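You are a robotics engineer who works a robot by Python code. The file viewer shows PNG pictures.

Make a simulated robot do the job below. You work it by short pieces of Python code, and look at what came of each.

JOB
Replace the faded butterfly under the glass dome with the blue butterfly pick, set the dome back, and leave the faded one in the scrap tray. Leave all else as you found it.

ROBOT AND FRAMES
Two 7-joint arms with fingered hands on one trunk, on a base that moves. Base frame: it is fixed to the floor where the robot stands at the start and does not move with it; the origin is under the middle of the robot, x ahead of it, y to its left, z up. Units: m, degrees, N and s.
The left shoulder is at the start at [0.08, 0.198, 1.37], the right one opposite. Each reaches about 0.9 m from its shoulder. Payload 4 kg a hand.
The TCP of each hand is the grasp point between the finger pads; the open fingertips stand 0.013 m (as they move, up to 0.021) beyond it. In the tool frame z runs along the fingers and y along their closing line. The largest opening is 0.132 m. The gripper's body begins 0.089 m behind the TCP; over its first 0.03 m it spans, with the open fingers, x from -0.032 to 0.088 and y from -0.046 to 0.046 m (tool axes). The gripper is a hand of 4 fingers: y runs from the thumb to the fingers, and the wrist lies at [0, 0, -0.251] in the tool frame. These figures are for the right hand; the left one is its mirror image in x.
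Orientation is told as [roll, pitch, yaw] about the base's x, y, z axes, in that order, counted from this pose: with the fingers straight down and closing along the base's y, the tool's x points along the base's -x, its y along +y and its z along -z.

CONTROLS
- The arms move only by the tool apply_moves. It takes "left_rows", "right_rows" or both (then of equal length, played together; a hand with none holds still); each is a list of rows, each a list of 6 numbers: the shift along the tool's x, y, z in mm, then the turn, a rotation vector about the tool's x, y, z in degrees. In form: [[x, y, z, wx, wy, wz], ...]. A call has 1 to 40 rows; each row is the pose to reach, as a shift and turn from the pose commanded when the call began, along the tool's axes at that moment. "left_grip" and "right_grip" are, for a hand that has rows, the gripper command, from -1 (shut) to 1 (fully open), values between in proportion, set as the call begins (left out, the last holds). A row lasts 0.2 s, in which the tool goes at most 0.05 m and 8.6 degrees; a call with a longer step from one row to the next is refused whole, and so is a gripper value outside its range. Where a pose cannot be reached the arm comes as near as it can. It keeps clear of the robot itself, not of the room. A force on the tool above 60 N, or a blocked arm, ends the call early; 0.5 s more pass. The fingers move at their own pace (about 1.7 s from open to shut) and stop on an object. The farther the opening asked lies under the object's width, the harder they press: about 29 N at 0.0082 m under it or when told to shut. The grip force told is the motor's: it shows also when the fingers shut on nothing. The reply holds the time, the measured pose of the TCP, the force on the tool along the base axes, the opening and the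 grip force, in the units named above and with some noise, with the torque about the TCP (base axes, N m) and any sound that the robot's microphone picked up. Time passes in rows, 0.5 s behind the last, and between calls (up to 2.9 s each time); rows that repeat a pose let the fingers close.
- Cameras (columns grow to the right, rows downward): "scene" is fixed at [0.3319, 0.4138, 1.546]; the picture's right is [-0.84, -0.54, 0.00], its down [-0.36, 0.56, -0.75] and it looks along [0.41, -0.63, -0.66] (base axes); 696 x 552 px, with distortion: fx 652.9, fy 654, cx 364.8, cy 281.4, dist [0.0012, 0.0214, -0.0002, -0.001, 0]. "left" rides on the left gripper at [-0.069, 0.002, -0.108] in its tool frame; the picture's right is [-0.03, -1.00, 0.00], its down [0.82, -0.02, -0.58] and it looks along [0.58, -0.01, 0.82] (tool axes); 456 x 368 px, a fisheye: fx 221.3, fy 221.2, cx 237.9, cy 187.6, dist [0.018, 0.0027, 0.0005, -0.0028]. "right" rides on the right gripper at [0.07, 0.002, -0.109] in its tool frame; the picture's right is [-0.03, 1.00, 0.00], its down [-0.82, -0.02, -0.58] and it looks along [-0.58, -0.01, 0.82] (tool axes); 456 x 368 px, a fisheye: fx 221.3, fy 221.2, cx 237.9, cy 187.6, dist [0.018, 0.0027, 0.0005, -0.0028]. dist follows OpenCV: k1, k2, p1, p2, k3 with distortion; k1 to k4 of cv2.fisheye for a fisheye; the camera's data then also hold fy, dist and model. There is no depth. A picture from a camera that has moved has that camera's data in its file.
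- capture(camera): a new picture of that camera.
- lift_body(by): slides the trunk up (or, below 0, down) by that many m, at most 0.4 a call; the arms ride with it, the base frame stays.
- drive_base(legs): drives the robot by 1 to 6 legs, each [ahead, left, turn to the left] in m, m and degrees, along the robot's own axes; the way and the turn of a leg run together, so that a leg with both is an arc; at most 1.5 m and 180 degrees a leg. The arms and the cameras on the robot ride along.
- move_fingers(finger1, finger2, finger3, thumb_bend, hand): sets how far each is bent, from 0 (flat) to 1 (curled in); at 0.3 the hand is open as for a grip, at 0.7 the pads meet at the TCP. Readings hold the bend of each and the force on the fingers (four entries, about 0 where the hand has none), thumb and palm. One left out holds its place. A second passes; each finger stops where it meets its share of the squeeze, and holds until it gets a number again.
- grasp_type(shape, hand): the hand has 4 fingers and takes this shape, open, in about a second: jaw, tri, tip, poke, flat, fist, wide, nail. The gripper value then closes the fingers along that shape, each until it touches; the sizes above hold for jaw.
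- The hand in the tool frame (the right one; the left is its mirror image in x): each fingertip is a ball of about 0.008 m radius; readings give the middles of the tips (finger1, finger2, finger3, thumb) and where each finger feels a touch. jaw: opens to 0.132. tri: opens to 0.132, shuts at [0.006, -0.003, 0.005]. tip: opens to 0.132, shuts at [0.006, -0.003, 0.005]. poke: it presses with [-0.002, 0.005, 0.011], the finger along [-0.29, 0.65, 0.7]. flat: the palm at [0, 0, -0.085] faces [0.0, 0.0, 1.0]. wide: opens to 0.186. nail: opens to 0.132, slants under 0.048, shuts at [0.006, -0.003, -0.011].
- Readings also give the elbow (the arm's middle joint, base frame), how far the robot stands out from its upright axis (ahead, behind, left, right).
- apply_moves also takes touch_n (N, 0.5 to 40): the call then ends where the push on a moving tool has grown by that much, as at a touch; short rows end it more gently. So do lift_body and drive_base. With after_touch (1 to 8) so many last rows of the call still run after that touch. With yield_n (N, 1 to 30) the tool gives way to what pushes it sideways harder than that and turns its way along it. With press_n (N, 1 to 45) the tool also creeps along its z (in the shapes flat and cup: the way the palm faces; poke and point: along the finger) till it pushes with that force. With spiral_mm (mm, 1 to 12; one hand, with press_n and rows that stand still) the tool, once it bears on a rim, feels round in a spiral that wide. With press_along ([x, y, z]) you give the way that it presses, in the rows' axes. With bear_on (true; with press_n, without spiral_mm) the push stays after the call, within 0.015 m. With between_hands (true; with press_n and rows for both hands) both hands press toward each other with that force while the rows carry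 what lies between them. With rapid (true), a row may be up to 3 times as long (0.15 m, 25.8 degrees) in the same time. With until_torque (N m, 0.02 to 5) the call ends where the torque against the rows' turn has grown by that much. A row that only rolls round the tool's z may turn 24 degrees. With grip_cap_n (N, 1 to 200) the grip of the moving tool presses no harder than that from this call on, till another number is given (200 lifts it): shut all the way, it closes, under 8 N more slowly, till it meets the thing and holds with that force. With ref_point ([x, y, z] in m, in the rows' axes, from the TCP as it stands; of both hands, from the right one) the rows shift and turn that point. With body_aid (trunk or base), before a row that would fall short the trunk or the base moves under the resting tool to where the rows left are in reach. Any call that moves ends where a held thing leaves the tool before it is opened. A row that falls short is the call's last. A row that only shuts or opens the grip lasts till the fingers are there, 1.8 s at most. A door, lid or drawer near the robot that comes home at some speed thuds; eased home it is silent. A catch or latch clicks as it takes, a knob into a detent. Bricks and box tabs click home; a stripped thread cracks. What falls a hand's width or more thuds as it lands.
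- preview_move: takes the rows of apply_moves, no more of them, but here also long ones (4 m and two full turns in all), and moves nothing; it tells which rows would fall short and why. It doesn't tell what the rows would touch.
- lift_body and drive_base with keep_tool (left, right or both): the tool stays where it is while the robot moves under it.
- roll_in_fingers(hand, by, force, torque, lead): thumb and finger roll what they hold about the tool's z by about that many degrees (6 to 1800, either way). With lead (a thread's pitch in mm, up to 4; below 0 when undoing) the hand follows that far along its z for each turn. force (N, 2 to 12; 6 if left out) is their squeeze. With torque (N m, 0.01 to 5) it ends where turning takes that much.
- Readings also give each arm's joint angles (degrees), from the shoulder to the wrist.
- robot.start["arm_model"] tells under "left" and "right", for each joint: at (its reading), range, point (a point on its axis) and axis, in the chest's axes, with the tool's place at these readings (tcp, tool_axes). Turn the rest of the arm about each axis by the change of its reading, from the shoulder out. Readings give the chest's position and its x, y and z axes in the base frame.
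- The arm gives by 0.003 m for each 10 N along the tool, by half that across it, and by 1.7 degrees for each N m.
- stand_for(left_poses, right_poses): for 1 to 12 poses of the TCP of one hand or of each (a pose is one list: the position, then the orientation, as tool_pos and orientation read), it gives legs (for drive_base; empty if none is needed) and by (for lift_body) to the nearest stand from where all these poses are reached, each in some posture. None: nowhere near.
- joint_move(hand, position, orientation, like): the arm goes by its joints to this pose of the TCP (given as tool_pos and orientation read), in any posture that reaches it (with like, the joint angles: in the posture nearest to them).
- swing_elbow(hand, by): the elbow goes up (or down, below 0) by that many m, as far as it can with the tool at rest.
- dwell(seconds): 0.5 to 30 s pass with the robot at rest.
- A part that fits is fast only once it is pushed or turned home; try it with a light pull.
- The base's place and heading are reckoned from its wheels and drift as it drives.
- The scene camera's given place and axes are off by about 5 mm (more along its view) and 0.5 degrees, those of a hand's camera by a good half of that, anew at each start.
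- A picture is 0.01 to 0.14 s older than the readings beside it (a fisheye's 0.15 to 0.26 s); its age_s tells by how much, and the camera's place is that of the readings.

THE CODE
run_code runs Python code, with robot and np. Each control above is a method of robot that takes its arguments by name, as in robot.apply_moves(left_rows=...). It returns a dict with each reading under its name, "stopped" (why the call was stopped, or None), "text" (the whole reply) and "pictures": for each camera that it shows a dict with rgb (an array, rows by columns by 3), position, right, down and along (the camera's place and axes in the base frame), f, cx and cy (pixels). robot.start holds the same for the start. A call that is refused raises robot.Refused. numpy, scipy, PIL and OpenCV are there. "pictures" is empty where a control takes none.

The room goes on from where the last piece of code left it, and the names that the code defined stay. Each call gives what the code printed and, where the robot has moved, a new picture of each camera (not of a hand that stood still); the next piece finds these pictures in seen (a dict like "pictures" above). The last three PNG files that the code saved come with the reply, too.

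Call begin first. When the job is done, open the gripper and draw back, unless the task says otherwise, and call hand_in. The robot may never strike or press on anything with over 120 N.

Request:
begin()

```text
The code runs in /workdir/runs/start0.
clock: 0.0
left_tool_pos: [0.4206, 0.1838, 0.9861]
left_orientation: [0.0, 0.1, 0.0]
left_force: [0.9, 0.5, 0.1]
left_ft_torque: [0.0, 0.0, 0.0]
left_width: 0.1319
left_finger_force: 0.1
left_shape: jaw
left_bend: [0.3, 0.3, 0.3, 0.3]
left_finger forces: [0.0, 0.1, 0.0, 0.1, 0.1, 0.0]
left_fingertips: [[-0.0178, 0.0739, 0.0048], [0.0167, 0.0743, 0.0043], [0.0183, -0.0743, 0.0061], [-0.0173, -0.0738, 0.0052]]
left_joint angles: [-2.3, -32.1, 75.3, 74.0, 108.8, 160.7, -159.0]
left_elbow: [0.1322, 0.1946, 1.1307]
right_tool_pos: [0.3456, -0.1782, 1.0237]
right_orientation: [0.0, 0.0, 0.0]
right_force: [-0.4, -0.2, 0.1]
right_ft_torque: [0.0, 0.01, -0.02]
right_width: 0.1319
right_finger_force: 0.0
right_shape: jaw
right_bend: [0.3, 0.3, 0.3, 0.3]
right_finger forces: [0.1, 0.0, 0.0, 0.0, 0.0, 0.0]
right_fingertips: [[0.0179, 0.074, 0.0047], [-0.0187, 0.0739, 0.0052], [-0.0174, -0.0744, 0.0053], [0.0185, -0.0737, 0.0048]]
right_joint angles: [-4.0, -59.4, 93.0, 84.5, 105.8, 163.9, 19.9]
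right_elbow: [0.0526, -0.198, 1.1649]
trunk travel left (down, up): [-0.78, 0.06]
robot x, y, heading: [-0.0019, 0.0001, -0.0]
stands out: [0.515, 0.275, 0.275, 0.275]
chest position: [0.0011, -0.0005, 1.3706]
chest axes: [[1.0, 0.0, -0.001], [0.0, 1.0, 0.0], [0.001, 0.0, 1.0]]
at 0 s; pictures: scene, right, left
```

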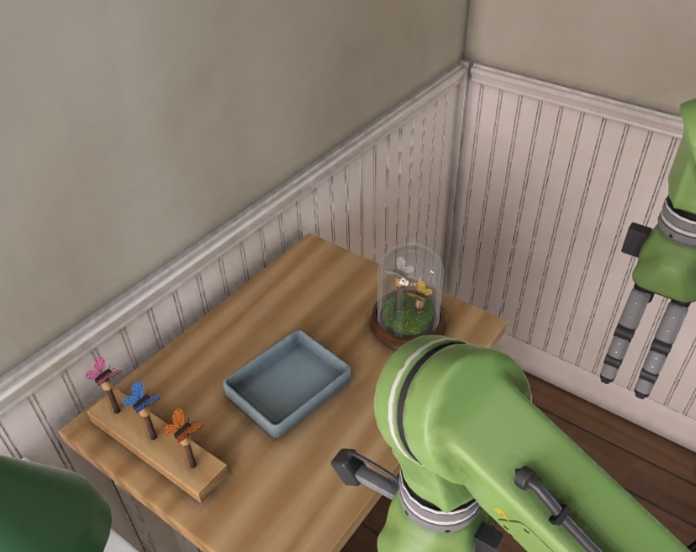

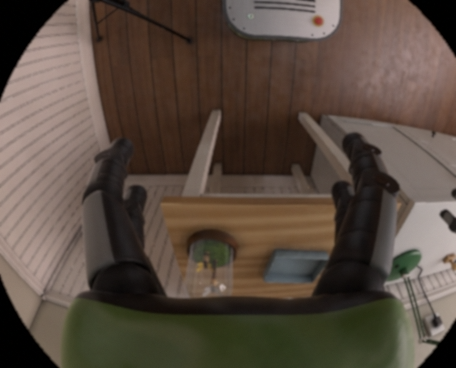

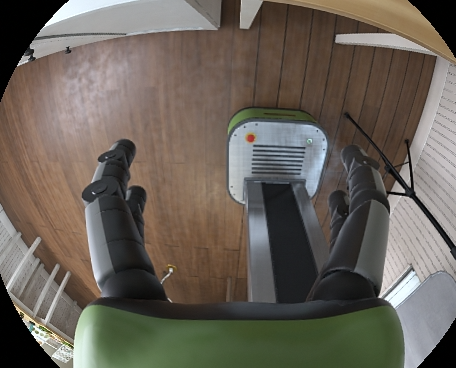

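```python
from PIL import Image
import cv2
print(robot.start.keys())
p=robot.start['pictures']
for k,v in p.items():
    print(k,{a:b for a,b in v.items() if a!='rgb'})
print(robot.start['arm_model'])
im=Image.fromarray(p['scene']['rgb'])
im.crop((350,225,470,365)).resize((960,1120),Image.BICUBIC).save('a.png')
im.crop((60,335,250,525)).resize((1140,1140),Image.BICUBIC).save('b.png')
```

```text
dict_keys(['stopped', 'text', 'clock', 'left_tool_pos', 'left_orientation', 'left_force', 'left_ft_torque', 'left_width', 'left_finger_force', 'left_shape', 'left_bend', 'left_finger forces', 'left_fingertips', 'left_joint angles', 'left_elbow', 'right_tool_pos', 'right_orientation', 'right_force', 'right_ft_torque', 'right_width', 'right_finger_force', 'right_shape', 'right_bend', 'right_finger forces', 'right_fingertips', 'right_joint angles', 'right_elbow', 'trunk travel left (down, up)', 'robot x, y, heading', 'stands out', 'chest position', 'chest axes', 'pictures', 'arm_model'])
scene {'position': array([0.3319, 0.4138, 1.546 ]), 'right': array([-0.839 , -0.5442,  0.    ]), 'down': array([-0.3601,  0.5552, -0.7497]), 'along': array([ 0.408 , -0.629 , -0.6618]), 'f': 652.9, 'cx': 364.8, 'cy': 281.4, 'fy': 654.0, 'dist': array([ 0.0012,  0.0214, -0.0002, -0.001 ,  0.    ]), 'model': 'radial', 'age_s': 0.097}
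right {'position': array([ 0.2737, -0.1774,  1.1342]), 'right': array([0.025 , 0.9997, 0.0016]), 'down': array([ 0.8167, -0.0214,  0.5767]), 'along': array([ 0.5766, -0.0131, -0.8169]), 'f': 221.3, 'cx': 237.9, 'cy': 187.6, 'fy': 221.2, 'dist': array([ 0.018 ,  0.0027,  0.0005, -0.0028]), 'model': 'fisheye', 'age_s': 0.231}
left {'position': array([0.4892, 0.1858, 1.0938]), 'right': array([ 0.0259, -0.9997, -0.0012]), 'down': array([-0.8152, -0.0218,  0.5788]), 'along': array([-0.5787, -0.014 , -0.8154]), 'f': 221.3, 'cx': 237.9, 'cy': 187.6, 'fy': 221.2, 'dist': array([ 0.018 ,  0.0027,  0.0005, -0.0028]), 'model': 'fisheye', 'age_s': 0.241}
{'left': {'at': [-2.26, -32.11, 75.33, 74.02, 108.79, 160.7, -158.95], 'range': [[-107.0, 107.0], [-66.0, 124.0], [-26.0, 95.0], [2.0, 147.0], [-164.0, 164.0], [-164.0, 164.0], [-172.0, 172.0]], 'point': [[0.0785, 0.1976, 0.1003], [0.0786, 0.1976, 0.0002], [-0.0105, 0.2011, -0.1421], [0.1308, 0.1955, -0.2397], [0.234, 0.1914, -0.2269], [0.4182, 0.1841, -0.1318], [0.4183, 0.1841, -0.2018]], 'axis': [[-0.001, 0.0, 1.0], [-0.0395, -0.9992, 0.0], [-0.0395, -0.9992, 0.0], [-0.0395, -0.9992, 0.0], [-0.8879, 0.0351, -0.4586], [-0.8088, 0.3111, 0.4991], [-0.0013, 0.0001, 1.0]], 'slides': [False, False, False, False, False, False, False], 'tcp': [0.4185, 0.1841, -0.3831], 'tool_axes': [[-1.0, 0.0001, -0.0013], [0.0, 1.0, -0.0001], [0.0013, -0.0001, -1.0]]}, 'right': {'at': [-4.03, -59.4, 92.96, 84.49, 105.83, 163.87, 19.85], 'range': [[-107.0, 107.0], [-66.0, 124.0], [-26.0, 95.0], [2.0, 147.0], [-164.0, 164.0], [-164.0, 164.0], [-172.0, 172.0]], 'point': [[0.0785, -0.1975, 0.1003], [0.0786, -0.1975, 0.0002], [-0.0655, -0.2077, -0.0854], [0.0572, -0.199, -0.2053], [0.16, -0.1918, -0.1911], [0.3426, -0.1789, -0.0933], [0.3426, -0.1789, -0.1633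]], 'axis': [[0.001, 0.0, -1.0], [0.0702, -0.9975, 0.0001], [0.0702, -0.9975, 0.0001], [0.0702, -0.9975, 0.0001], [0.8798, 0.062, 0.4712], [0.8151, 0.2941, -0.4991], [0.0012, 0.0001, -1.0]], 'slides': [False, False, False, False, False, False, False], 'tcp': [0.3429, -0.1789, -0.3447], 'tool_axes': [[-1.0, 0.0, -0.0012], [0.0, 1.0, 0.0001], [0.0012, 0.0001, -1.0]]}}
at 0 s; pictures: a.png, b.png
```

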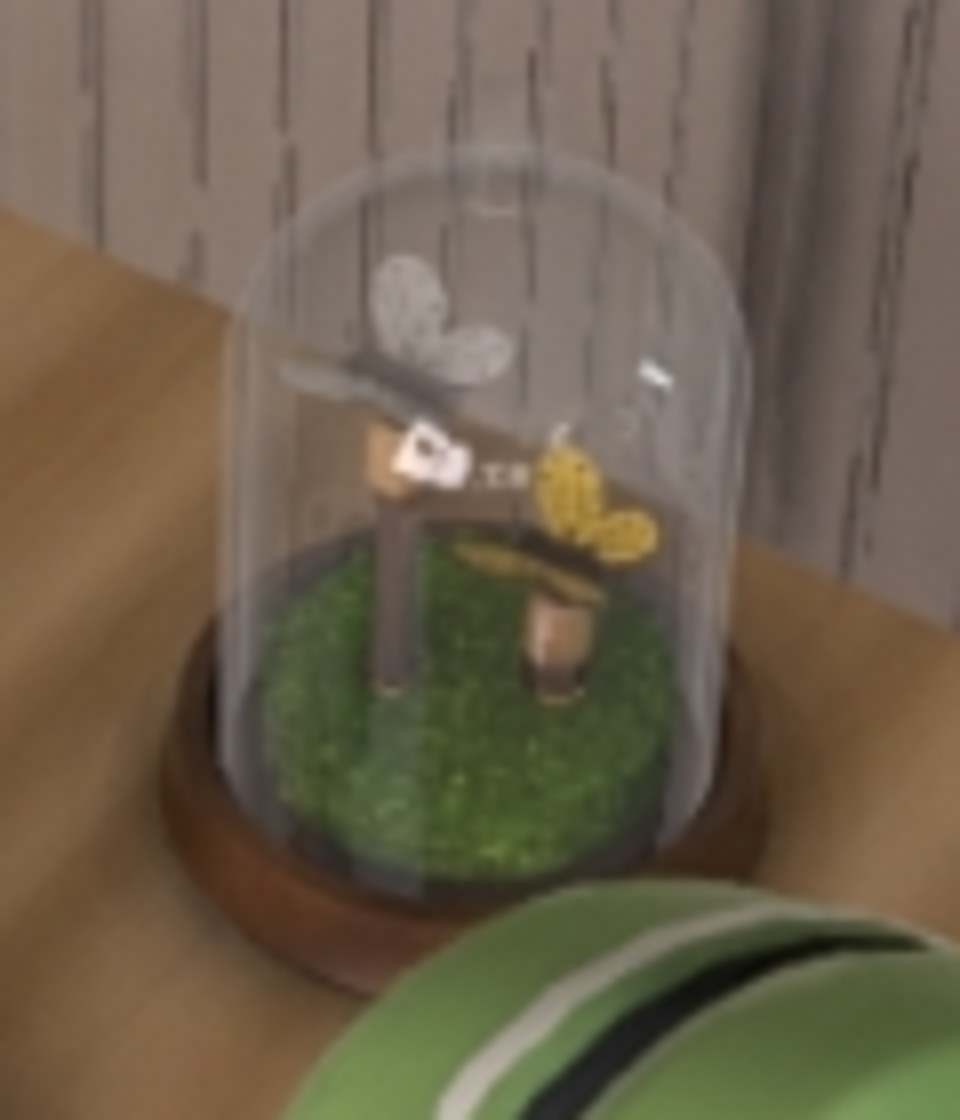

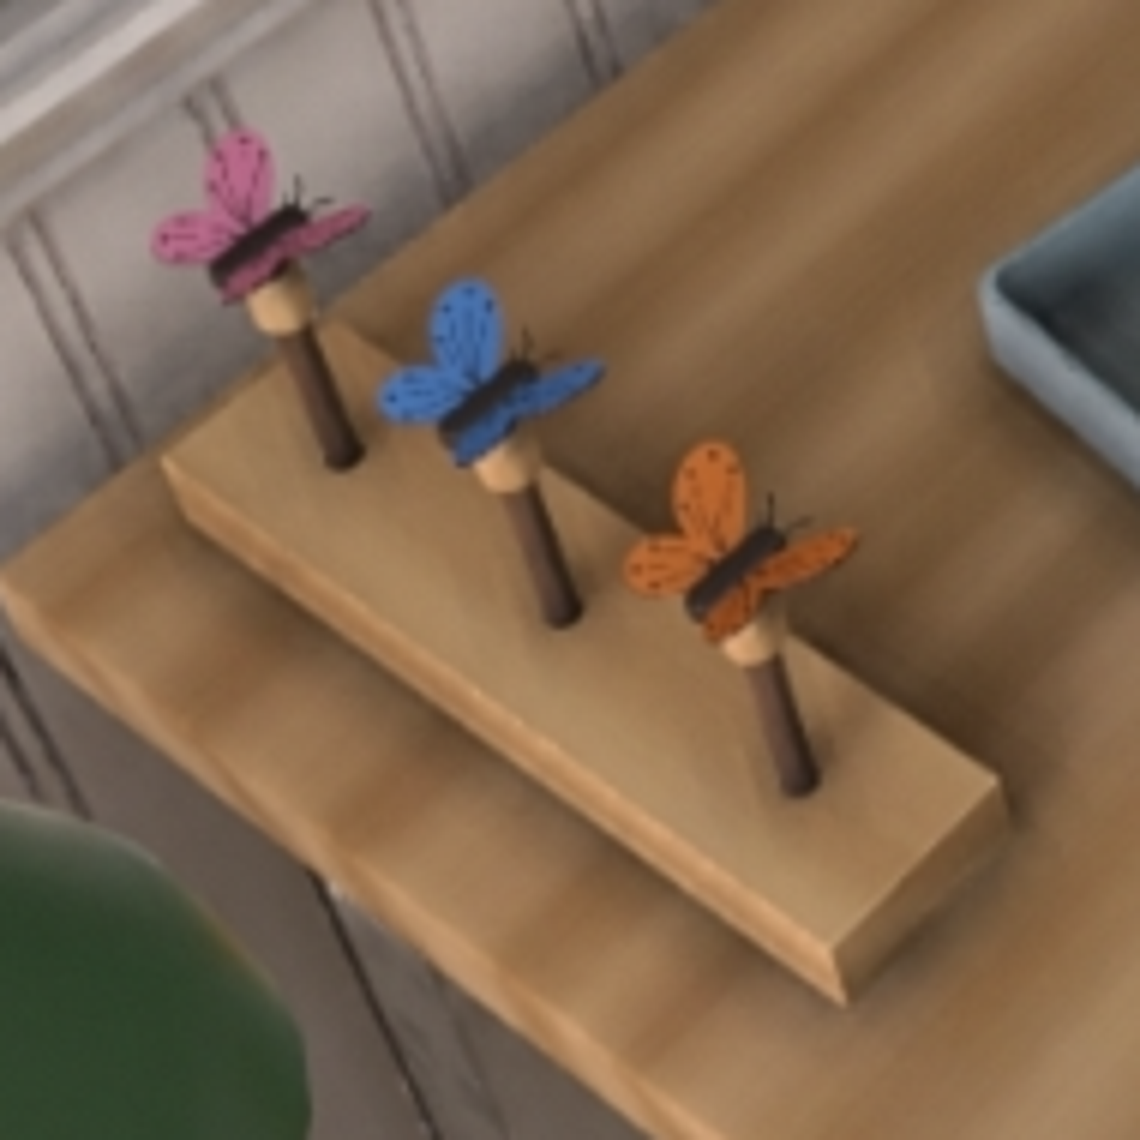

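```python
from scipy.spatial.transform import Rotation as Rot
def ray(c,u,v):
    K=np.array([[c['f'],0,c['cx']],[0,c['fy'],c['cy']],[0,0,1.]])
    pt=np.array([[[u,v]]],float)
    if c['model']=='fisheye':
        xd=(u-c['cx'])/c['f']; yd=(v-c['cy'])/c['fy']; td=np.hypot(xd,yd); t=td
        k=c['dist']
        for _ in range(20):
            t=td/(1+k[0]*t**2+k[1]*t**4+k[2]*t**6+k[3]*t**8)
        s=np.sin(t)/max(td,1e-9)
        d=c['right']*xd*s+c['down']*yd*s+c['along']*np.cos(t)
    else:
        x,y=cv2.undistortPoints(pt,K,np.array(c['dist']))[0,0]
        d=c['right']*x+c['down']*y+c['along']
    return np.array(c['position']),d/np.linalg.norm(d)
def proj(c,P):
    d=np.array(P,float)-c['position']
    x,y,z=d@c['right'],d@c['down'],d@c['along']
    k=c['dist']
    if c['model']=='fisheye':
        r=np.hypot(x,y); t=np.arctan2(r,z)
        td=t*(1+k[0]*t**2+k[1]*t**4+k[2]*t**6+k[3]*t**8)
        return np.array([c['cx']+c['f']*td*x/max(r,1e-9),c['cy']+c['fy']*td*y/max(r,1e-9)])
    x/=z;y/=z;r2=x*x+y*y
    g=1+k[0]*r2+k[1]*r2**2+k[4]*r2**3
    xx=x*g+2*k[2]*x*y+k[3]*(r2+2*x*x); yy=y*g+k[2]*(r2+2*y*y)+2*k[3]*x*y
    return np.array([c['cx']+c['f']*xx,c['cy']+c['fy']*yy])
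def tri(obs):
    A=np.zeros((3,3));b=np.zeros(3);rs=[]
    for c,u,v in obs:
        o,d=ray(c,u,v);M=np.eye(3)-np.outer(d,d);A+=M;b+=M@o;rs.append((o,M))
    P=np.linalg.solve(A,b)
    return P,[round(float(np.linalg.norm(M@(P-o))),4) for o,M in rs]
def onz(c,u,v,z):
    o,d=ray(c,u,v);return o+d*(z-o[2])/d[2]
def crop(c,box,s,name,marks=None):
    im=Image.fromarray(c['rgb']).crop(box).resize((int((box[2]-box[0])*s),int((box[3]-box[1])*s)),Image.BICUBIC)
    a=np.array(im)
    if marks is not None:
        for P in marks:
            q=proj(c,P); 
            cv2.circle(a,(int((q[0]+.5-box[0])*s),int((q[1]+.5-box[1])*s)),2,(255,0,0),-1)
    Image.fromarray(a).save(name)
def cp(box,s,x,y): return (box[0]+x/s-.5, box[1]+y/s-.5)
np.set_printoptions(precision=4,suppress=True)
S0=p['scene'];R0=p['right']
crop(R0,(140,170,456,330),4,'a.png')
print(tri([(S0,507,323),(R0,161,202)]))
print(tri([(S0,350,369),(R0,272,250)]))
print(tri([(S0,300,332),(R0,264,281)]))
```

```text
(array([ 0.5466, -0.3422,  0.793 ]), [0.0001, 0.0001])
(array([ 0.6953, -0.1082,  0.8057]), [0.0049, 0.0049])
(array([ 0.7968, -0.12  ,  0.8254]), [0.001, 0.001])
at 0 s; pictures: a.png
```

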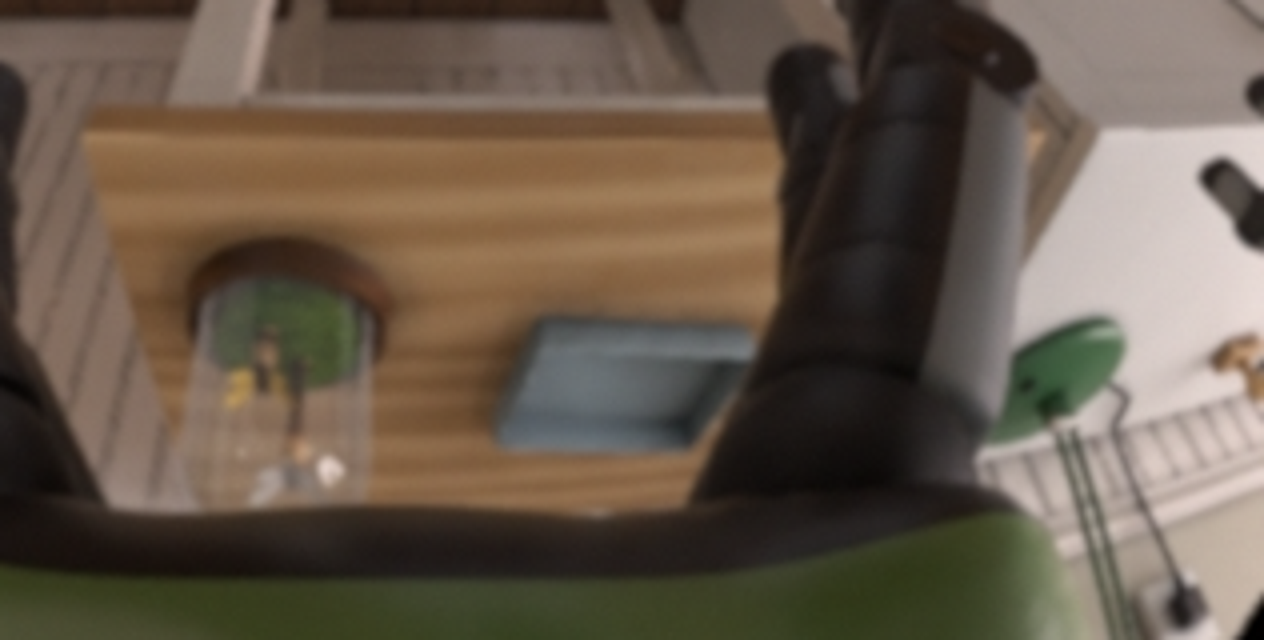

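```python
zt=0.79
for n,(u,v) in dict(tc1=(507,323),tc2=(311,234),tc3=(59,432),edge1=(205,551),edge2=(341,551),rackA=(200,502),rackB=(229,472),rackC=(91,421)).items(): print(n,onz(S0,u,v,zt))
for n,(u,v) in dict(t1=(300,332),t2=(351,369),t3=(275,430),t4=(223,382)).items(): print(n,onz(S0,u,v,zt+.025))
b=(350,225,470,365);b2=(140,170,456,330)
print('faded hole',tri([(S0,*cp(b,8,392,690)),(R0,*cp(b2,4,297,358))]))
print('faded bead',tri([(S0,*cp(b,8,395,460)),(R0,*cp(b2,4,298,447))]))
print('yellow bead',tri([(S0,*cp(b,8,560,630)),(R0,*cp(b2,4,265,350))]))
b=(60,335,250,525)
for n,(u,v) in dict(pink=(343,460),blue=(562,620),orange=(798,790)).items(): print(n,onz(S0,*cp(b,6,u,v),zt+.02))
```

```text
tc1 [ 0.5474 -0.3451  0.79  ]
tc2 [ 0.9581 -0.3633  0.79  ]
tc3 [0.9818 0.1895 0.79  ]
edge1 [0.6939 0.2053 0.79  ]
edge2 [0.5578 0.1174 0.79  ]
rackA [0.7437 0.1618 0.79  ]
rackB [0.742  0.1095 0.79  ]
rackC [0.9597 0.1533 0.79  ]
t1 [ 0.8025 -0.1265  0.815 ]
t2 [ 0.6939 -0.1071  0.815 ]
t3 [0.7198 0.0377 0.815 ]
t4 [0.8349 0.0135 0.815 ]
faded hole (array([ 0.6943, -0.2434,  0.8239]), [0.0007, 0.0007])
faded bead (array([ 0.6935, -0.2391,  0.8865]), [0.0007, 0.0007])
yellow bead (array([ 0.665 , -0.2576,  0.8418]), [0.001, 0.001])
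pink [0.9267 0.1299 0.81  ]
blue [0.8513 0.1335 0.81  ]
orange [0.7763 0.1366 0.81  ]
at 0 s; pictures: none, as the robot has not moved
```

```python
RB=np.diag([-1.,1,-1])
def R_of(o): return Rot.from_euler('xyz',o,degrees=True).as_matrix()@RB
def o_of(R): return Rot.from_matrix(R@RB).as_euler('xyz',degrees=True)
def Rh(hand,yaw,tilt,roll=0):
    R=R_of([0,-(90-tilt),yaw])
    r=roll+(180 if hand=='right' else 0)
    return R@Rot.from_euler('z',r,degrees=True).as_matrix()
last=robot.start
def cur(h): return np.array(last[h+'_tool_pos']),R_of(last[h+'_orientation'])
def mkrows(h,P,R=None,step=.03,astep=6,n=None,start=None):
    p0,R0_=cur(h) if start is None else start
    if R is None: R=R0_
    d=R0_.T@(np.array(P)-p0); w=Rot.from_matrix(R0_.T@R).as_rotvec(degrees=True)
    if n is None: n=int(max(1,np.ceil(np.linalg.norm(d)/step),np.ceil(np.linalg.norm(w)/astep)))
    return [list(np.r_[d*1000*i/n,w*i/n]) for i in range(1,n+1)]
def show(r,h):
    print('stopped',r['stopped'],'|',h,'pos',r[h+'_tool_pos'],'ori',r[h+'_orientation'],'F',r[h+'_force'],'w',r[h+'_width'],'grip',r[h+'_finger_force'],'J',r[h+'_joint angles'])
def mv(h,P,R=None,step=.03,astep=6,hold=0,quiet=False,**kw):
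    global last
    rows=mkrows(h,P,R,step,astep); rows+= [rows[-1]]*hold
    if 'grip' in kw: kw[h+'_grip']=kw.pop('grip')
    r=robot.apply_moves(**{h+'_rows':rows},**kw); last=r
    if not quiet: show(r,h)
    return r
def pv(h,P,R=None):
    r=robot.preview_move(**{h+'_rows':mkrows(h,P,R)}); print(r['text']); return r
pv('left',[0.58,0.12,1.06],Rh('left',0,35))
for y in (-90,-60,-30,0):
    print(y,robot.stand_for(left_poses=[[0.694,-0.242,0.887,*o_of(Rh('left',y,15))]])['text'])
for y in (-90,-60,60,90):
    print(y,robot.stand_for(left_poses=[[0.851,0.133,0.88,*o_of(Rh('left',y,15))]])['text'])
    print('R',y,robot.stand_for(right_poses=[[0.851,0.133,0.88,*o_of(Rh('right',y,15))]])['text'])
```

```text
every row is in reach
left fingertips at the last pose, as now bent (base frame): [[0.593, 0.194, 1.073], [0.573, 0.194, 1.043], [0.573, 0.046, 1.043], [0.593, 0.046, 1.073]]
-90 legs: [[0.225, -0.075, 0.0]]
by: -0.1
-60 legs: [[0.075, -0.075, 0.0]]
by: -0.2
-30 legs: [[0.075, -0.075, 0.0]]
by: -0.1
0 legs: [[0.0, -0.15, 0.0]]
by: -0.2
-90 legs: [[0.3, 0.075, 0.0]]
by: -0.3
R -90 legs: [[0.225, 0.3, 0.0], [0.0, 0.0, 30.0]]
by: -0.3
-60 legs: [[0.225, 0.0, 0.0]]
by: -0.2
R -60 legs: [[0.225, 0.3, 0.0]]
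by: -0.3
60 legs: [[0.3, -0.075, 0.0]]
by: -0.1
R 60 legs: [[0.15, 0.075, 0.0]]
by: -0.3
90 legs: [[0.3, -0.075, 0.0], [0.0, 0.0, -15.0]]
by: -0.2
R 90 legs: [[0.3, 0.0, 0.0]]
by: -0.3
at 0 s; pictures: scene
```

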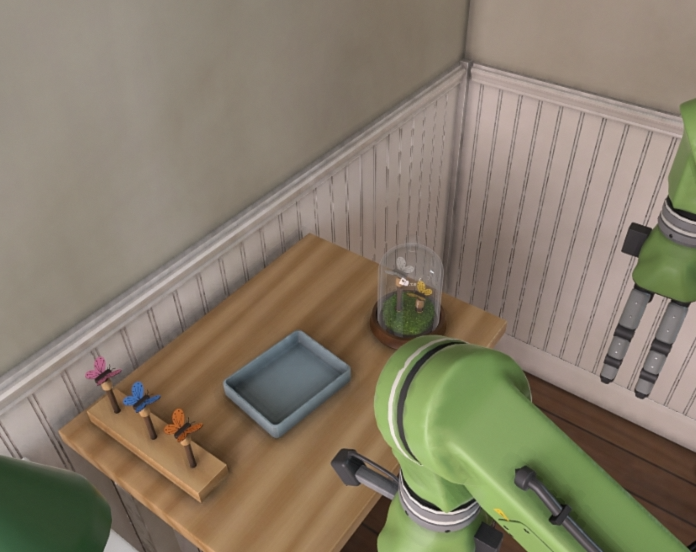

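```python
r=mv('left',[0.58,0.10,1.06],Rh('left',0,25))
L1=robot.capture(camera='left')['pictures']['left']
crop(L1,(0,0,456,368),3,'a.png')
```

```text
stopped None | left pos [0.5791, 0.101, 1.0605] ori [-0.3, -65.1, 0.5] F [-0.4, -0.7, -0.5] w 0.1319 grip 0.1 J [-20.0, -21.2, 30.9, 109.1, 139.8, 66.9, -87.1]
at 3 s; pictures: scene, left, a.png
```

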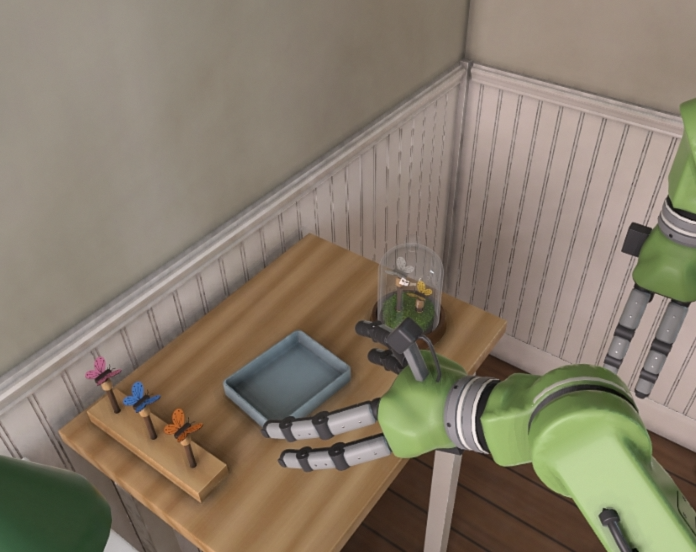

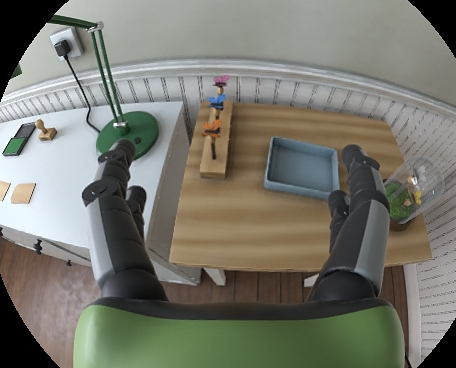

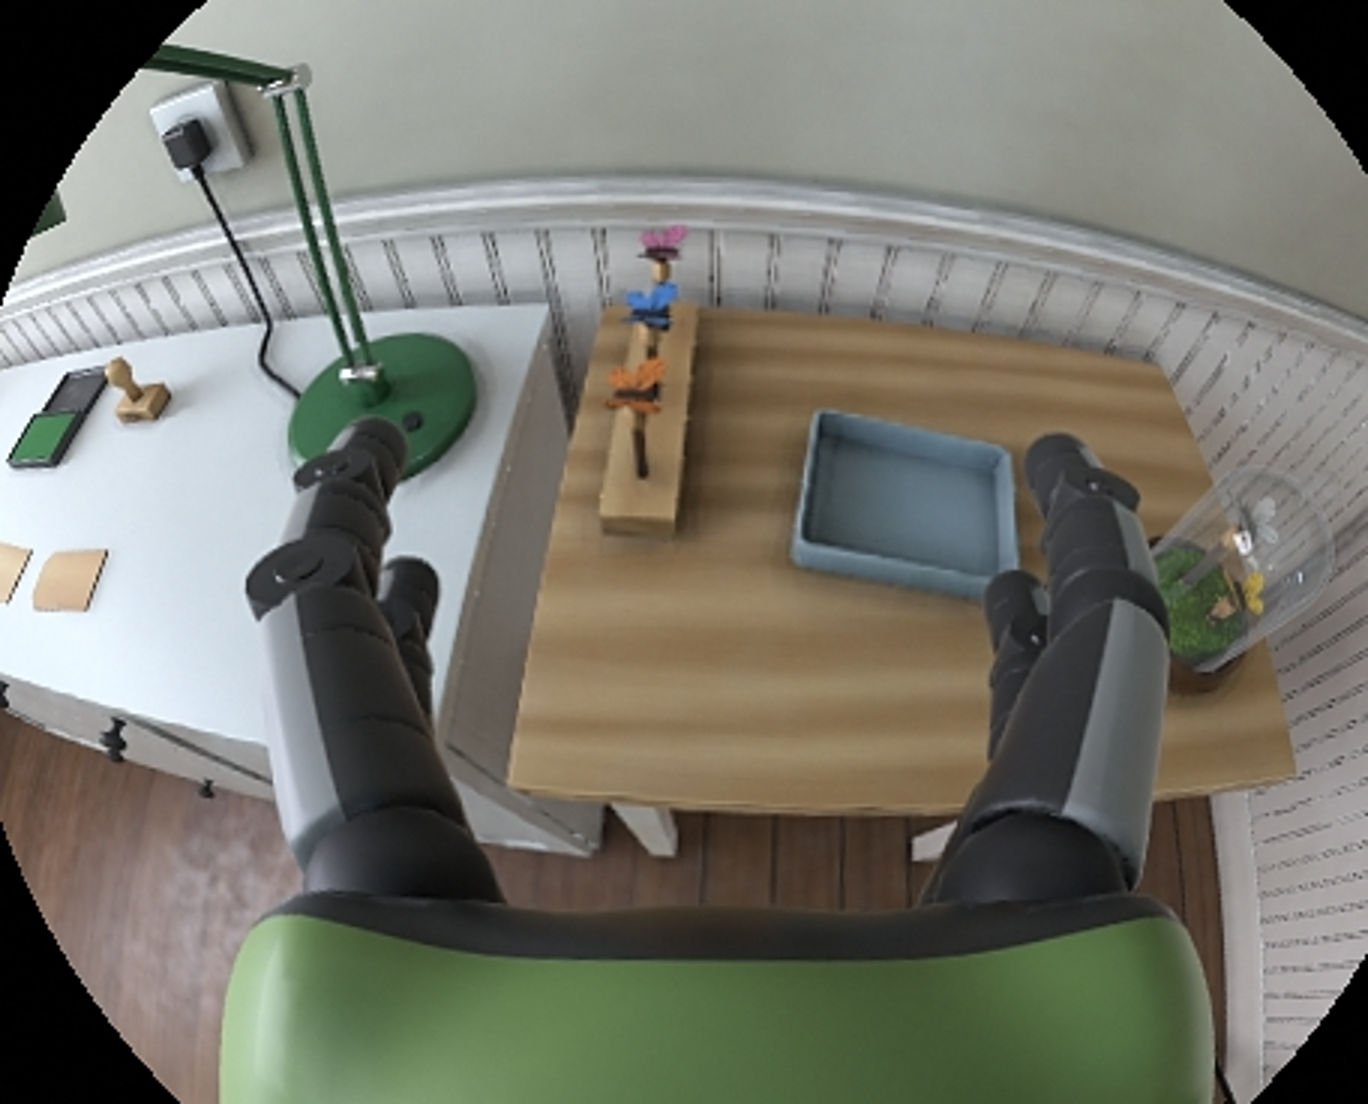

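```python
pv('left',[0.60,-0.10,1.0],Rh('left',-45,10))
pv('left',[0.58,-0.08,1.02],Rh('left',-45,20))
```

```text
left hand would fall short: row 4, 5, 6, 7, 8 (row 4: joint 5 at its end (1 is at the shoulder); short by 0.025 m and 6.0 degrees; another posture of the arm reaches the last pose; with body_aid the robot looks for a place from which the rows are in reach)
left fingertips at the last pose, as now bent (base frame): [[0.657, -0.054, 1.017], [0.653, -0.05, 0.982], [0.548, -0.154, 0.981], [0.552, -0.158, 1.017]]
left hand would fall short: row 4, 5, 6, 7, 8 (row 4: joint 5 at its end (1 is at the shoulder); short by 0.017 m and 4.0 degrees; another posture of the arm reaches the last pose; with body_aid the robot looks for a place from which the rows are in reach)
left fingertips at the last pose, as now bent (base frame): [[0.639, -0.036, 1.035], [0.631, -0.027, 1.002], [0.525, -0.132, 1.001], [0.534, -0.14, 1.035]]
at 3 s; pictures: scene
```

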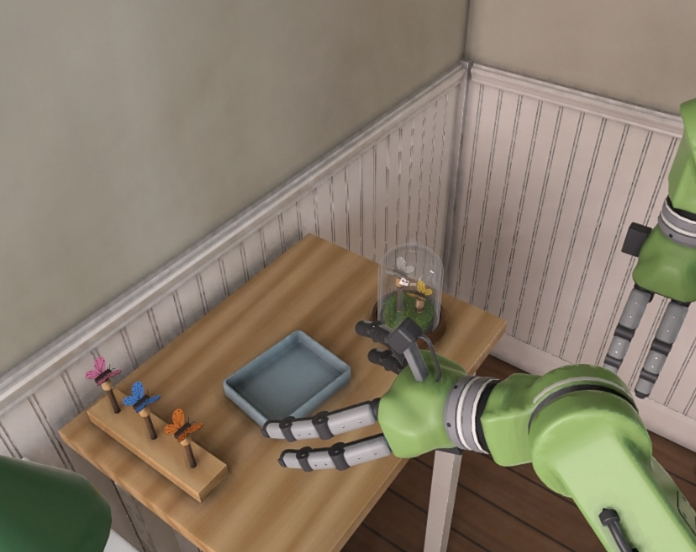

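```python
from scipy.optimize import least_squares
AM=robot.start['arm_model']
def fk(h,q,allp=False):
    m=AM[h]; T=np.eye(4); pts=[]
    for i in range(7):
        a=np.array(m['axis'][i]);a/=np.linalg.norm(a);pt=np.array(m['point'][i])
        pts.append(T[:3,:3]@pt+T[:3,3])
        Ri=Rot.from_rotvec(a*np.radians(q[i]-m['at'][i])).as_matrix()
        Ti=np.eye(4);Ti[:3,:3]=Ri;Ti[:3,3]=pt-Ri@pt
        T=T@Ti
    P=T[:3,:3]@np.array(m['tcp'])+T[:3,3]; R=T[:3,:3]@np.array(m['tool_axes']).T
    return (P,R,pts) if allp else (P,R)
print(fk('left',last['left_joint angles'])[0]+last['chest position'],o_of(fk('left',last['left_joint angles'])[1]))
def ik(h,P,R,chest,hd=0,q0=None,tries=8,br=None):
    C=Rot.from_euler('z',hd,degrees=True).as_matrix()
    Pl=C.T@(np.array(P)-chest);Rl=C.T@R
    rg=np.array(AM[h]['range']);mid=rg.mean(1);half=(rg[:,1]-rg[:,0])/2
    def f(q):
        p_,R_=fk(h,q)
        return np.r_[(p_-Pl)*1000,Rot.from_matrix(Rl.T@R_).as_rotvec(degrees=True)*3,((q-mid)/half)**3*.3]
    out=[];rs=np.random.RandomState(0)
    for t in range(tries):
        s=np.array(q0,float) if (q0 is not None and t==0) else np.r_[0,0,40,70,rs.uniform(-150,150),rs.uniform(20,150)*(br or rs.choice([-1,1])),rs.uniform(-160,160)]
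        s=np.clip(s,rg[:,0]+1,rg[:,1]-1)
        o=least_squares(f,s,bounds=(rg[:,0],rg[:,1]),max_nfev=60)
        if np.linalg.norm(o.fun[:6])<1 and not any(np.abs(o.x[4:]-x[4:]).max()<15 for x in out): out.append(o.x)
    return [np.round(x) for x in out]
import time
t=time.time()
ch=np.array([0.2,0,1.17])
for nm,h,P,y,tl in [('blue','right',[.851,.133,.88],70,20),('blue','right',[.851,.133,.88],60,20),('fad','right',[.694,-.242,.887],0,20),('fad','right',[.694,-.242,.887],-20,20),('fad','left',[.694,-.242,.887],-45,20),('blue','left',[.851,.133,.88],50,20)]:
    print(nm,h,y,ik(h,P,Rh(h,y,tl),ch))
print(time.time()-t)
```

```text
[0.5793 0.1002 1.0604] [ -0.1285 -65.2501   0.3149]
blue right 70 [array([ -12.,    9.,   69.,   10., -132.,   70.,  172.]), array([-12.,  17.,  33.,  55.,  82., -78.,  48.]), array([ -12.,   32.,   -3.,   80., -145.,   81., -172.])]
blue right 60 [array([-15.,   6.,  42.,  57.,  70., -66.,  54.]), array([ -16.,   11.,   30.,   67., -148.,   68., -160.])]
fad right 0 [array([ 14., -42.,  32., 126.,  33., -56.,  88.])]
fad right -20 [array([-11., -40.,  33., 123., -18., -64., 141.]), array([-11., -39.,  32., 124., 127.,  65., -74.])]
fad left -45 [array([-48., -19.,  54.,  77.,   9., -48., 106.])]
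blue left 50 [array([-30.,   8.,  46.,  48.,  80., 103., -47.]), array([ -30.,    4.,   60.,   33.,  -38., -100., -159.])]
13.404338359832764
at 3 s; pictures: none, as the robot has not moved
```

```python
pv('left',[0.56,-0.08,1.02],Rh('left',-22,25))
pv('left',[0.58,-0.12,1.02],Rh('left',-20,25))
print(onz(R0,190,41,0.0),onz(R0,100,38,0.0),onz(R0,110,150,0.0),onz(R0,97,60,0.0),onz(R0,218,112,0.0),onz(R0,302,115,0.0))
```

```text
every row is in reach
left fingertips at the last pose, as now bent (base frame): [[0.598, -0.017, 1.034], [0.584, -0.011, 1.002], [0.528, -0.148, 1.001], [0.542, -0.154, 1.034]]
every row is in reach
left fingertips at the last pose, as now bent (base frame): [[0.616, -0.055, 1.034], [0.602, -0.05, 1.002], [0.55, -0.189, 1.001], [0.565, -0.194, 1.034]]
[ 0.2097 -0.4032  0.    ] [ 0.098  -0.8922  0.    ] [ 0.766  -0.9868  0.    ] [ 0.2146 -0.9318  0.    ] [ 0.5884 -0.2873  0.    ] [0.6067 0.1599 0.    ]
at 3 s; pictures: scene
```

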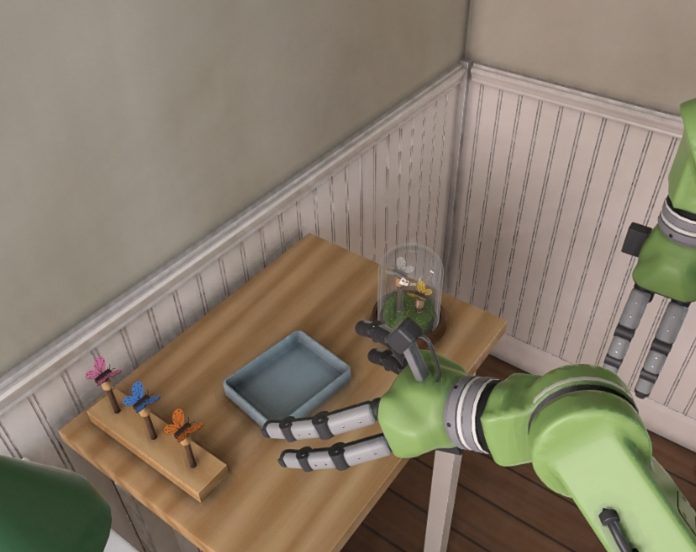

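```python
r=mv('left',[0.58,-0.13,1.02],Rh('left',-20,20))
c=robot.capture(camera='left');L2=c['pictures']['left']
S1=robot.capture(camera='scene')['pictures']['scene']
crop(L2,(220,60,400,260),6,'a.png')
```

```text
stopped None | left pos [0.5787, -0.1292, 1.0194] ori [0.7, -69.8, -20.7] F [0.0, 1.3, 0.2] w 0.1319 grip 0.0 J [-41.8, -5.7, 23.0, 90.1, 136.2, 50.4, -72.3]
at 6 s; pictures: scene, left, a.png
```

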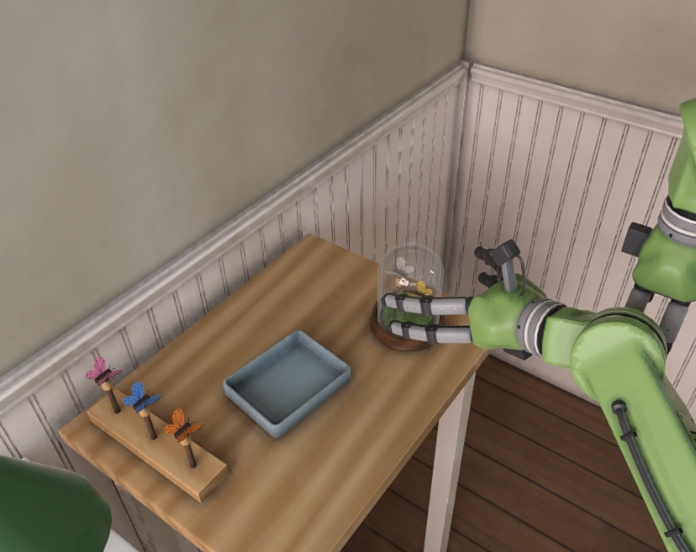

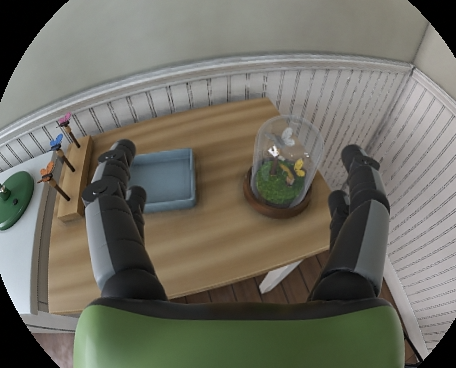

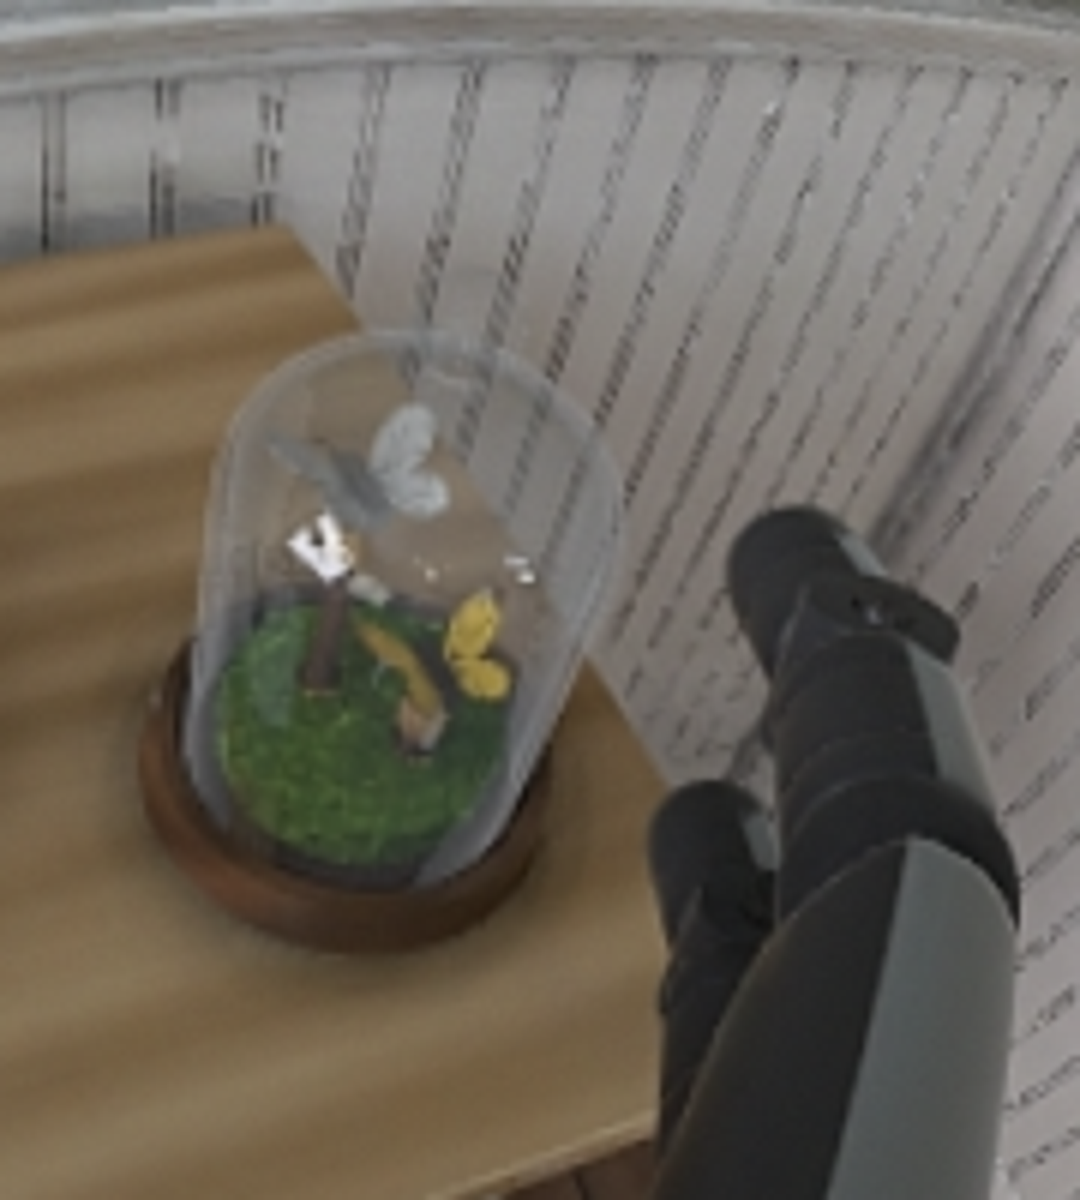

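```python
for cz in (1.27,1.17):
  ch=np.array([0.2,-0.04,cz]); print('chest',ch)
  for nm,h,P,y,tl in [('dome','right',[.68,-.24,.88],45,0),('domeup','right',[.68,-.24,1.03],45,0),('park','right',[.85,-.26,.86],45,0),('parkup','right',[.85,-.26,1.03],45,0),('fad','left',[.694,-.242,.887],-70,10),('blue','left',[.851,.133,.88],70,10)]:
    print(nm,h,y,ik(h,P,Rh(h,y,tl),ch,tries=6))
# faint knob
a=np.mean([robot.capture(camera='left')['pictures']['left']['rgb'].astype(float) for i in range(6)],0)
g=a[90:150,260:330]; g=(g-np.percentile(g,5))/(np.percentile(g,99)-np.percentile(g,5))
Image.fromarray((np.clip(g,0,1)*255).astype('uint8')).resize((980,840),Image.BICUBIC).save('a.png')
```

```text
chest [ 0.2  -0.04  1.27]
dome right 45 [array([  39.,  -30.,   44.,   65., -120.,  101.,  138.]), array([  39.,  -16.,   14.,   87.,  122., -101.,   27.])]
domeup right 45 [array([  39.,  -40.,   60.,   83., -123.,  101.,  162.]), array([  39.,  -21.,   26.,  107.,  119., -102.,   54.])]
park right 45 [array([  27.,   12.,   23.,   36., -109.,   87.,  135.]), array([ 27.,  17.,  10.,  47., 120., -86.,   9.])]
parkup right 45 [array([  27.,   -9.,   68.,   35., -116.,   86.,  159.]), array([ 27.,   4.,  32.,  69., 110., -86.,  41.])]
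fad left -70 [array([ -27.,  -24.,   72.,   30., -104.,   49.,  160.]), array([-27.,  -7.,  24.,  75.,  87., -52.,  28.])]
blue left 70 []
chest [ 0.2  -0.04  1.17]
dome right 45 [array([  39.,  -38.,   56.,   78., -122.,  101.,  154.]), array([  39.,  -22.,   24.,  100.,  120., -101.,   44.])]
domeup right 45 [array([  39.,  -50.,   83.,   80., -124.,  102.,  172.]), array([  39.,  -21.,   40.,  110.,  118., -103.,   71.]), array([  39.,  -10.,   21.,  122., -127.,  103., -169.])]
park right 45 [array([  27.,   -2.,   46.,   44., -114.,   85.,  153.]), array([ 27.,   6.,  26.,  62., 114., -86.,  28.])]
parkup right 45 [array([  27.,  -11.,   80.,   37., -120.,   86.,  172.]), array([ 27.,   4.,  42.,  73., 107., -89.,  57.]), array([  27.,   22.,    6.,   98., -127.,   90., -170.])]
fad left -70 [array([-27.,  -9.,  31.,  88.,  75., -61.,  51.]), array([ -27.,    0.,   13.,   99., -140.,   62., -159.])]
blue left 70 [array([-28.,  35.,  14.,  44.,  58., 121., -43.]), array([ -28.,   32.,   23.,   35.,  -39., -121., -137.])]
at 6 s; pictures: a.png
```

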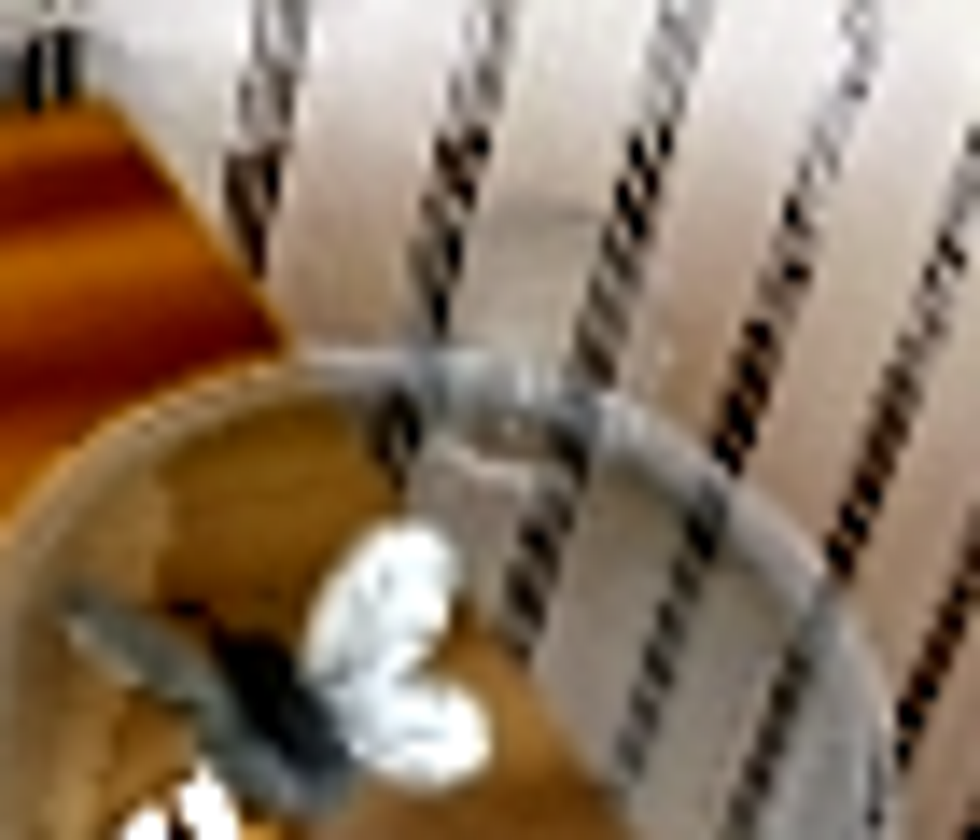

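```python
r=mv('left',[0.52,0.14,1.14],Rh('left',0,15))
sol=ik('right',[0.46,-0.28,1.12],Rh('right',25,0),np.array(last['chest position']),br=-1,tries=4);print(sol)
```

```text
stopped None | left pos [0.5197, 0.1377, 1.1393] ori [0.0, -75.3, -0.3] F [-0.2, -0.3, -0.4] w 0.1319 grip 0.0 J [-16.6, -36.6, 35.1, 125.4, 143.4, 59.8, -88.5]
[array([ 51., -28.,  23., 115., 112., -92.,  48.])]
at 10 s; pictures: scene, left
```

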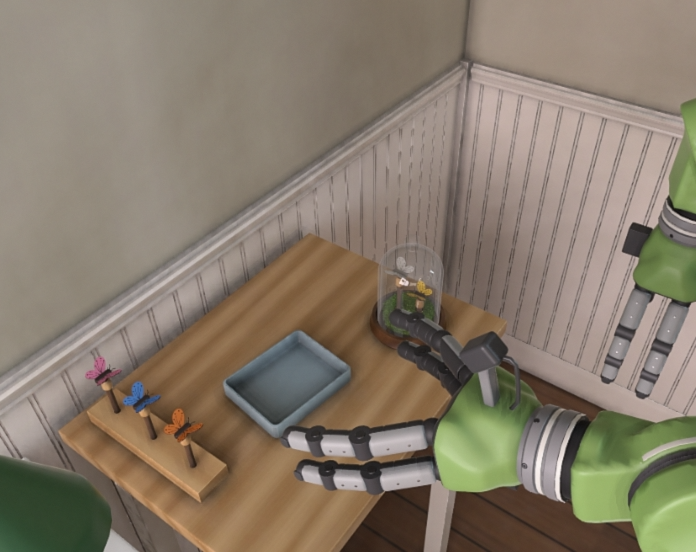

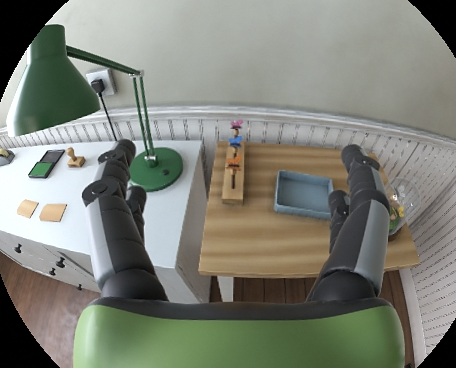

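```python
L3=seen['left'];S2=seen['scene']
print('lamp elbow',tri([(L1,97,26),(L3,137,73)]))
print('shade rim',tri([(L1,21,73),(L3,99,106)]))
for uv in [(99,106),(8,132),(50,27),(55,122)]:
    for q in [(110,515),(30,530)]:
        print(uv,q,tri([(L3,*uv),(S2,*q)]))
try:
    r=robot.joint_move(hand='right',position=[0.44,-0.28,1.12],orientation=list(o_of(Rh('right',25,0))),like=[51,-28,23,115,112,-92,48]);last=r;show(r,'right')
except robot.Refused as e: print(e)
```

```text
lamp elbow (array([0.9105, 0.3691, 1.066 ]), [0.001, 0.001])
shade rim (array([0.6761, 0.3259, 1.1079]), [0.002, 0.002])
(99, 106) (110, 515) (array([0.6259, 0.303 , 1.121 ]), [0.0164, 0.0164])
(99, 106) (30, 530) (array([0.678 , 0.3392, 1.0973]), [0.013, 0.013])
(8, 132) (110, 515) (array([0.5558, 0.3323, 1.1778]), [0.0142, 0.0142])
(8, 132) (30, 530) (array([0.5815, 0.3652, 1.172 ]), [0.0225, 0.0225])
(50, 27) (110, 515) (array([0.5773, 0.311 , 1.2167]), [0.0333, 0.0333])
(50, 27) (30, 530) (array([0.6084, 0.3405, 1.2165]), [0.034, 0.034])
(55, 122) (110, 515) (array([0.5909, 0.3202, 1.1456]), [0.002, 0.002])
(55, 122) (30, 530) (array([0.6284, 0.3556, 1.1312]), [0.0089, 0.0089])
solution.py:74: UserWarning: Gimbal lock detected. Setting third angle to zero since it is not possible to uniquely determine all angles.
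it found no way there; nothing moved
at 10 s; pictures: scene
```

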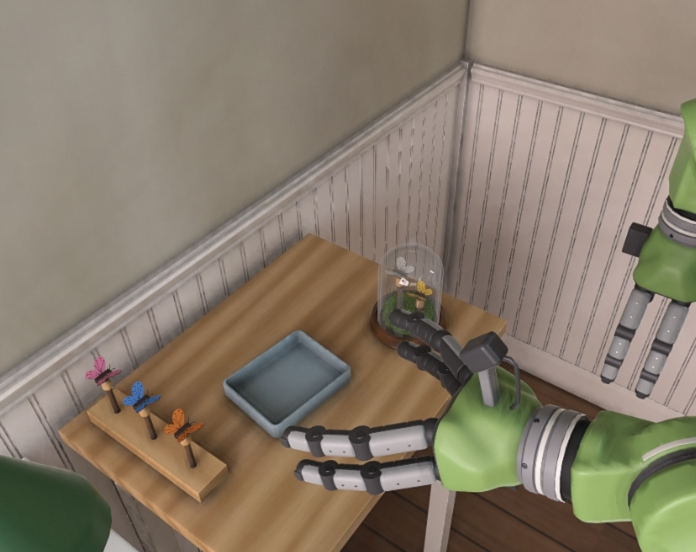

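```python
import warnings;warnings.filterwarnings('ignore')
qa=np.array(last['right_joint angles']);qb=np.array([45,-28,23,115,112,-92,48.])
ch=np.array(last['chest position'])
for s in np.linspace(0,1,9):
    q=qa+(qb-qa)*s;P,R=fk('right',q);print(round(s,2),P+ch,R[:,2],R[:,0])
```

```text
0.0 [ 0.3442 -0.1794  1.0251] [ 0.0002  0.0012 -1.    ] [-1.     -0.0009 -0.0002]
0.12 [ 0.3818 -0.313   1.0264] [ 0.1579 -0.4178 -0.8947] [-0.9834 -0.1485 -0.1042]
0.25 [ 0.4201 -0.4163  1.0738] [ 0.3305 -0.7191 -0.6112] [-0.9355 -0.3351 -0.1116]
0.38 [ 0.4552 -0.4711  1.1462] [ 0.503  -0.832  -0.2341] [-0.8568 -0.5156 -0.0082]
0.5 [ 0.4848 -0.4722  1.2163] [ 0.6645 -0.7363  0.1275] [-0.7447 -0.6382  0.1951]
0.62 [ 0.5059 -0.428   1.2585] [ 0.8022 -0.4674  0.3715] [-0.5963 -0.6578  0.4601]
0.75 [ 0.5137 -0.3583  1.256 ] [ 0.8966 -0.1041  0.4304] [-0.4126 -0.5491  0.7268]
0.88 [ 0.5024 -0.2877  1.2051] [0.9227 0.2542 0.2899] [-0.204  -0.3164  0.9264]
1.0 [ 0.4663 -0.2394  1.1165] [ 0.8571  0.5152 -0.0084] [0.0063 0.0058 1.    ]
at 10 s; pictures: none, as the robot has not moved
```

```python
def jm(h,P,R,like):
    global last
    try:
        r=robot.joint_move(hand=h,position=[float(x) for x in P],orientation=[float(x) for x in o_of(R)],like=[float(x) for x in like]);last=r;show(r,h);return r
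    except robot.Refused as e: print('REFUSED',e);return None
for s in (0.4,0.78,1.0):
    q=qa+(qb-qa)*s;P,R=fk('right',q)
    if jm('right',P+ch,R,q) is None: break
```

```text
REFUSED it found no way there; nothing moved
at 10 s; pictures: scene
```

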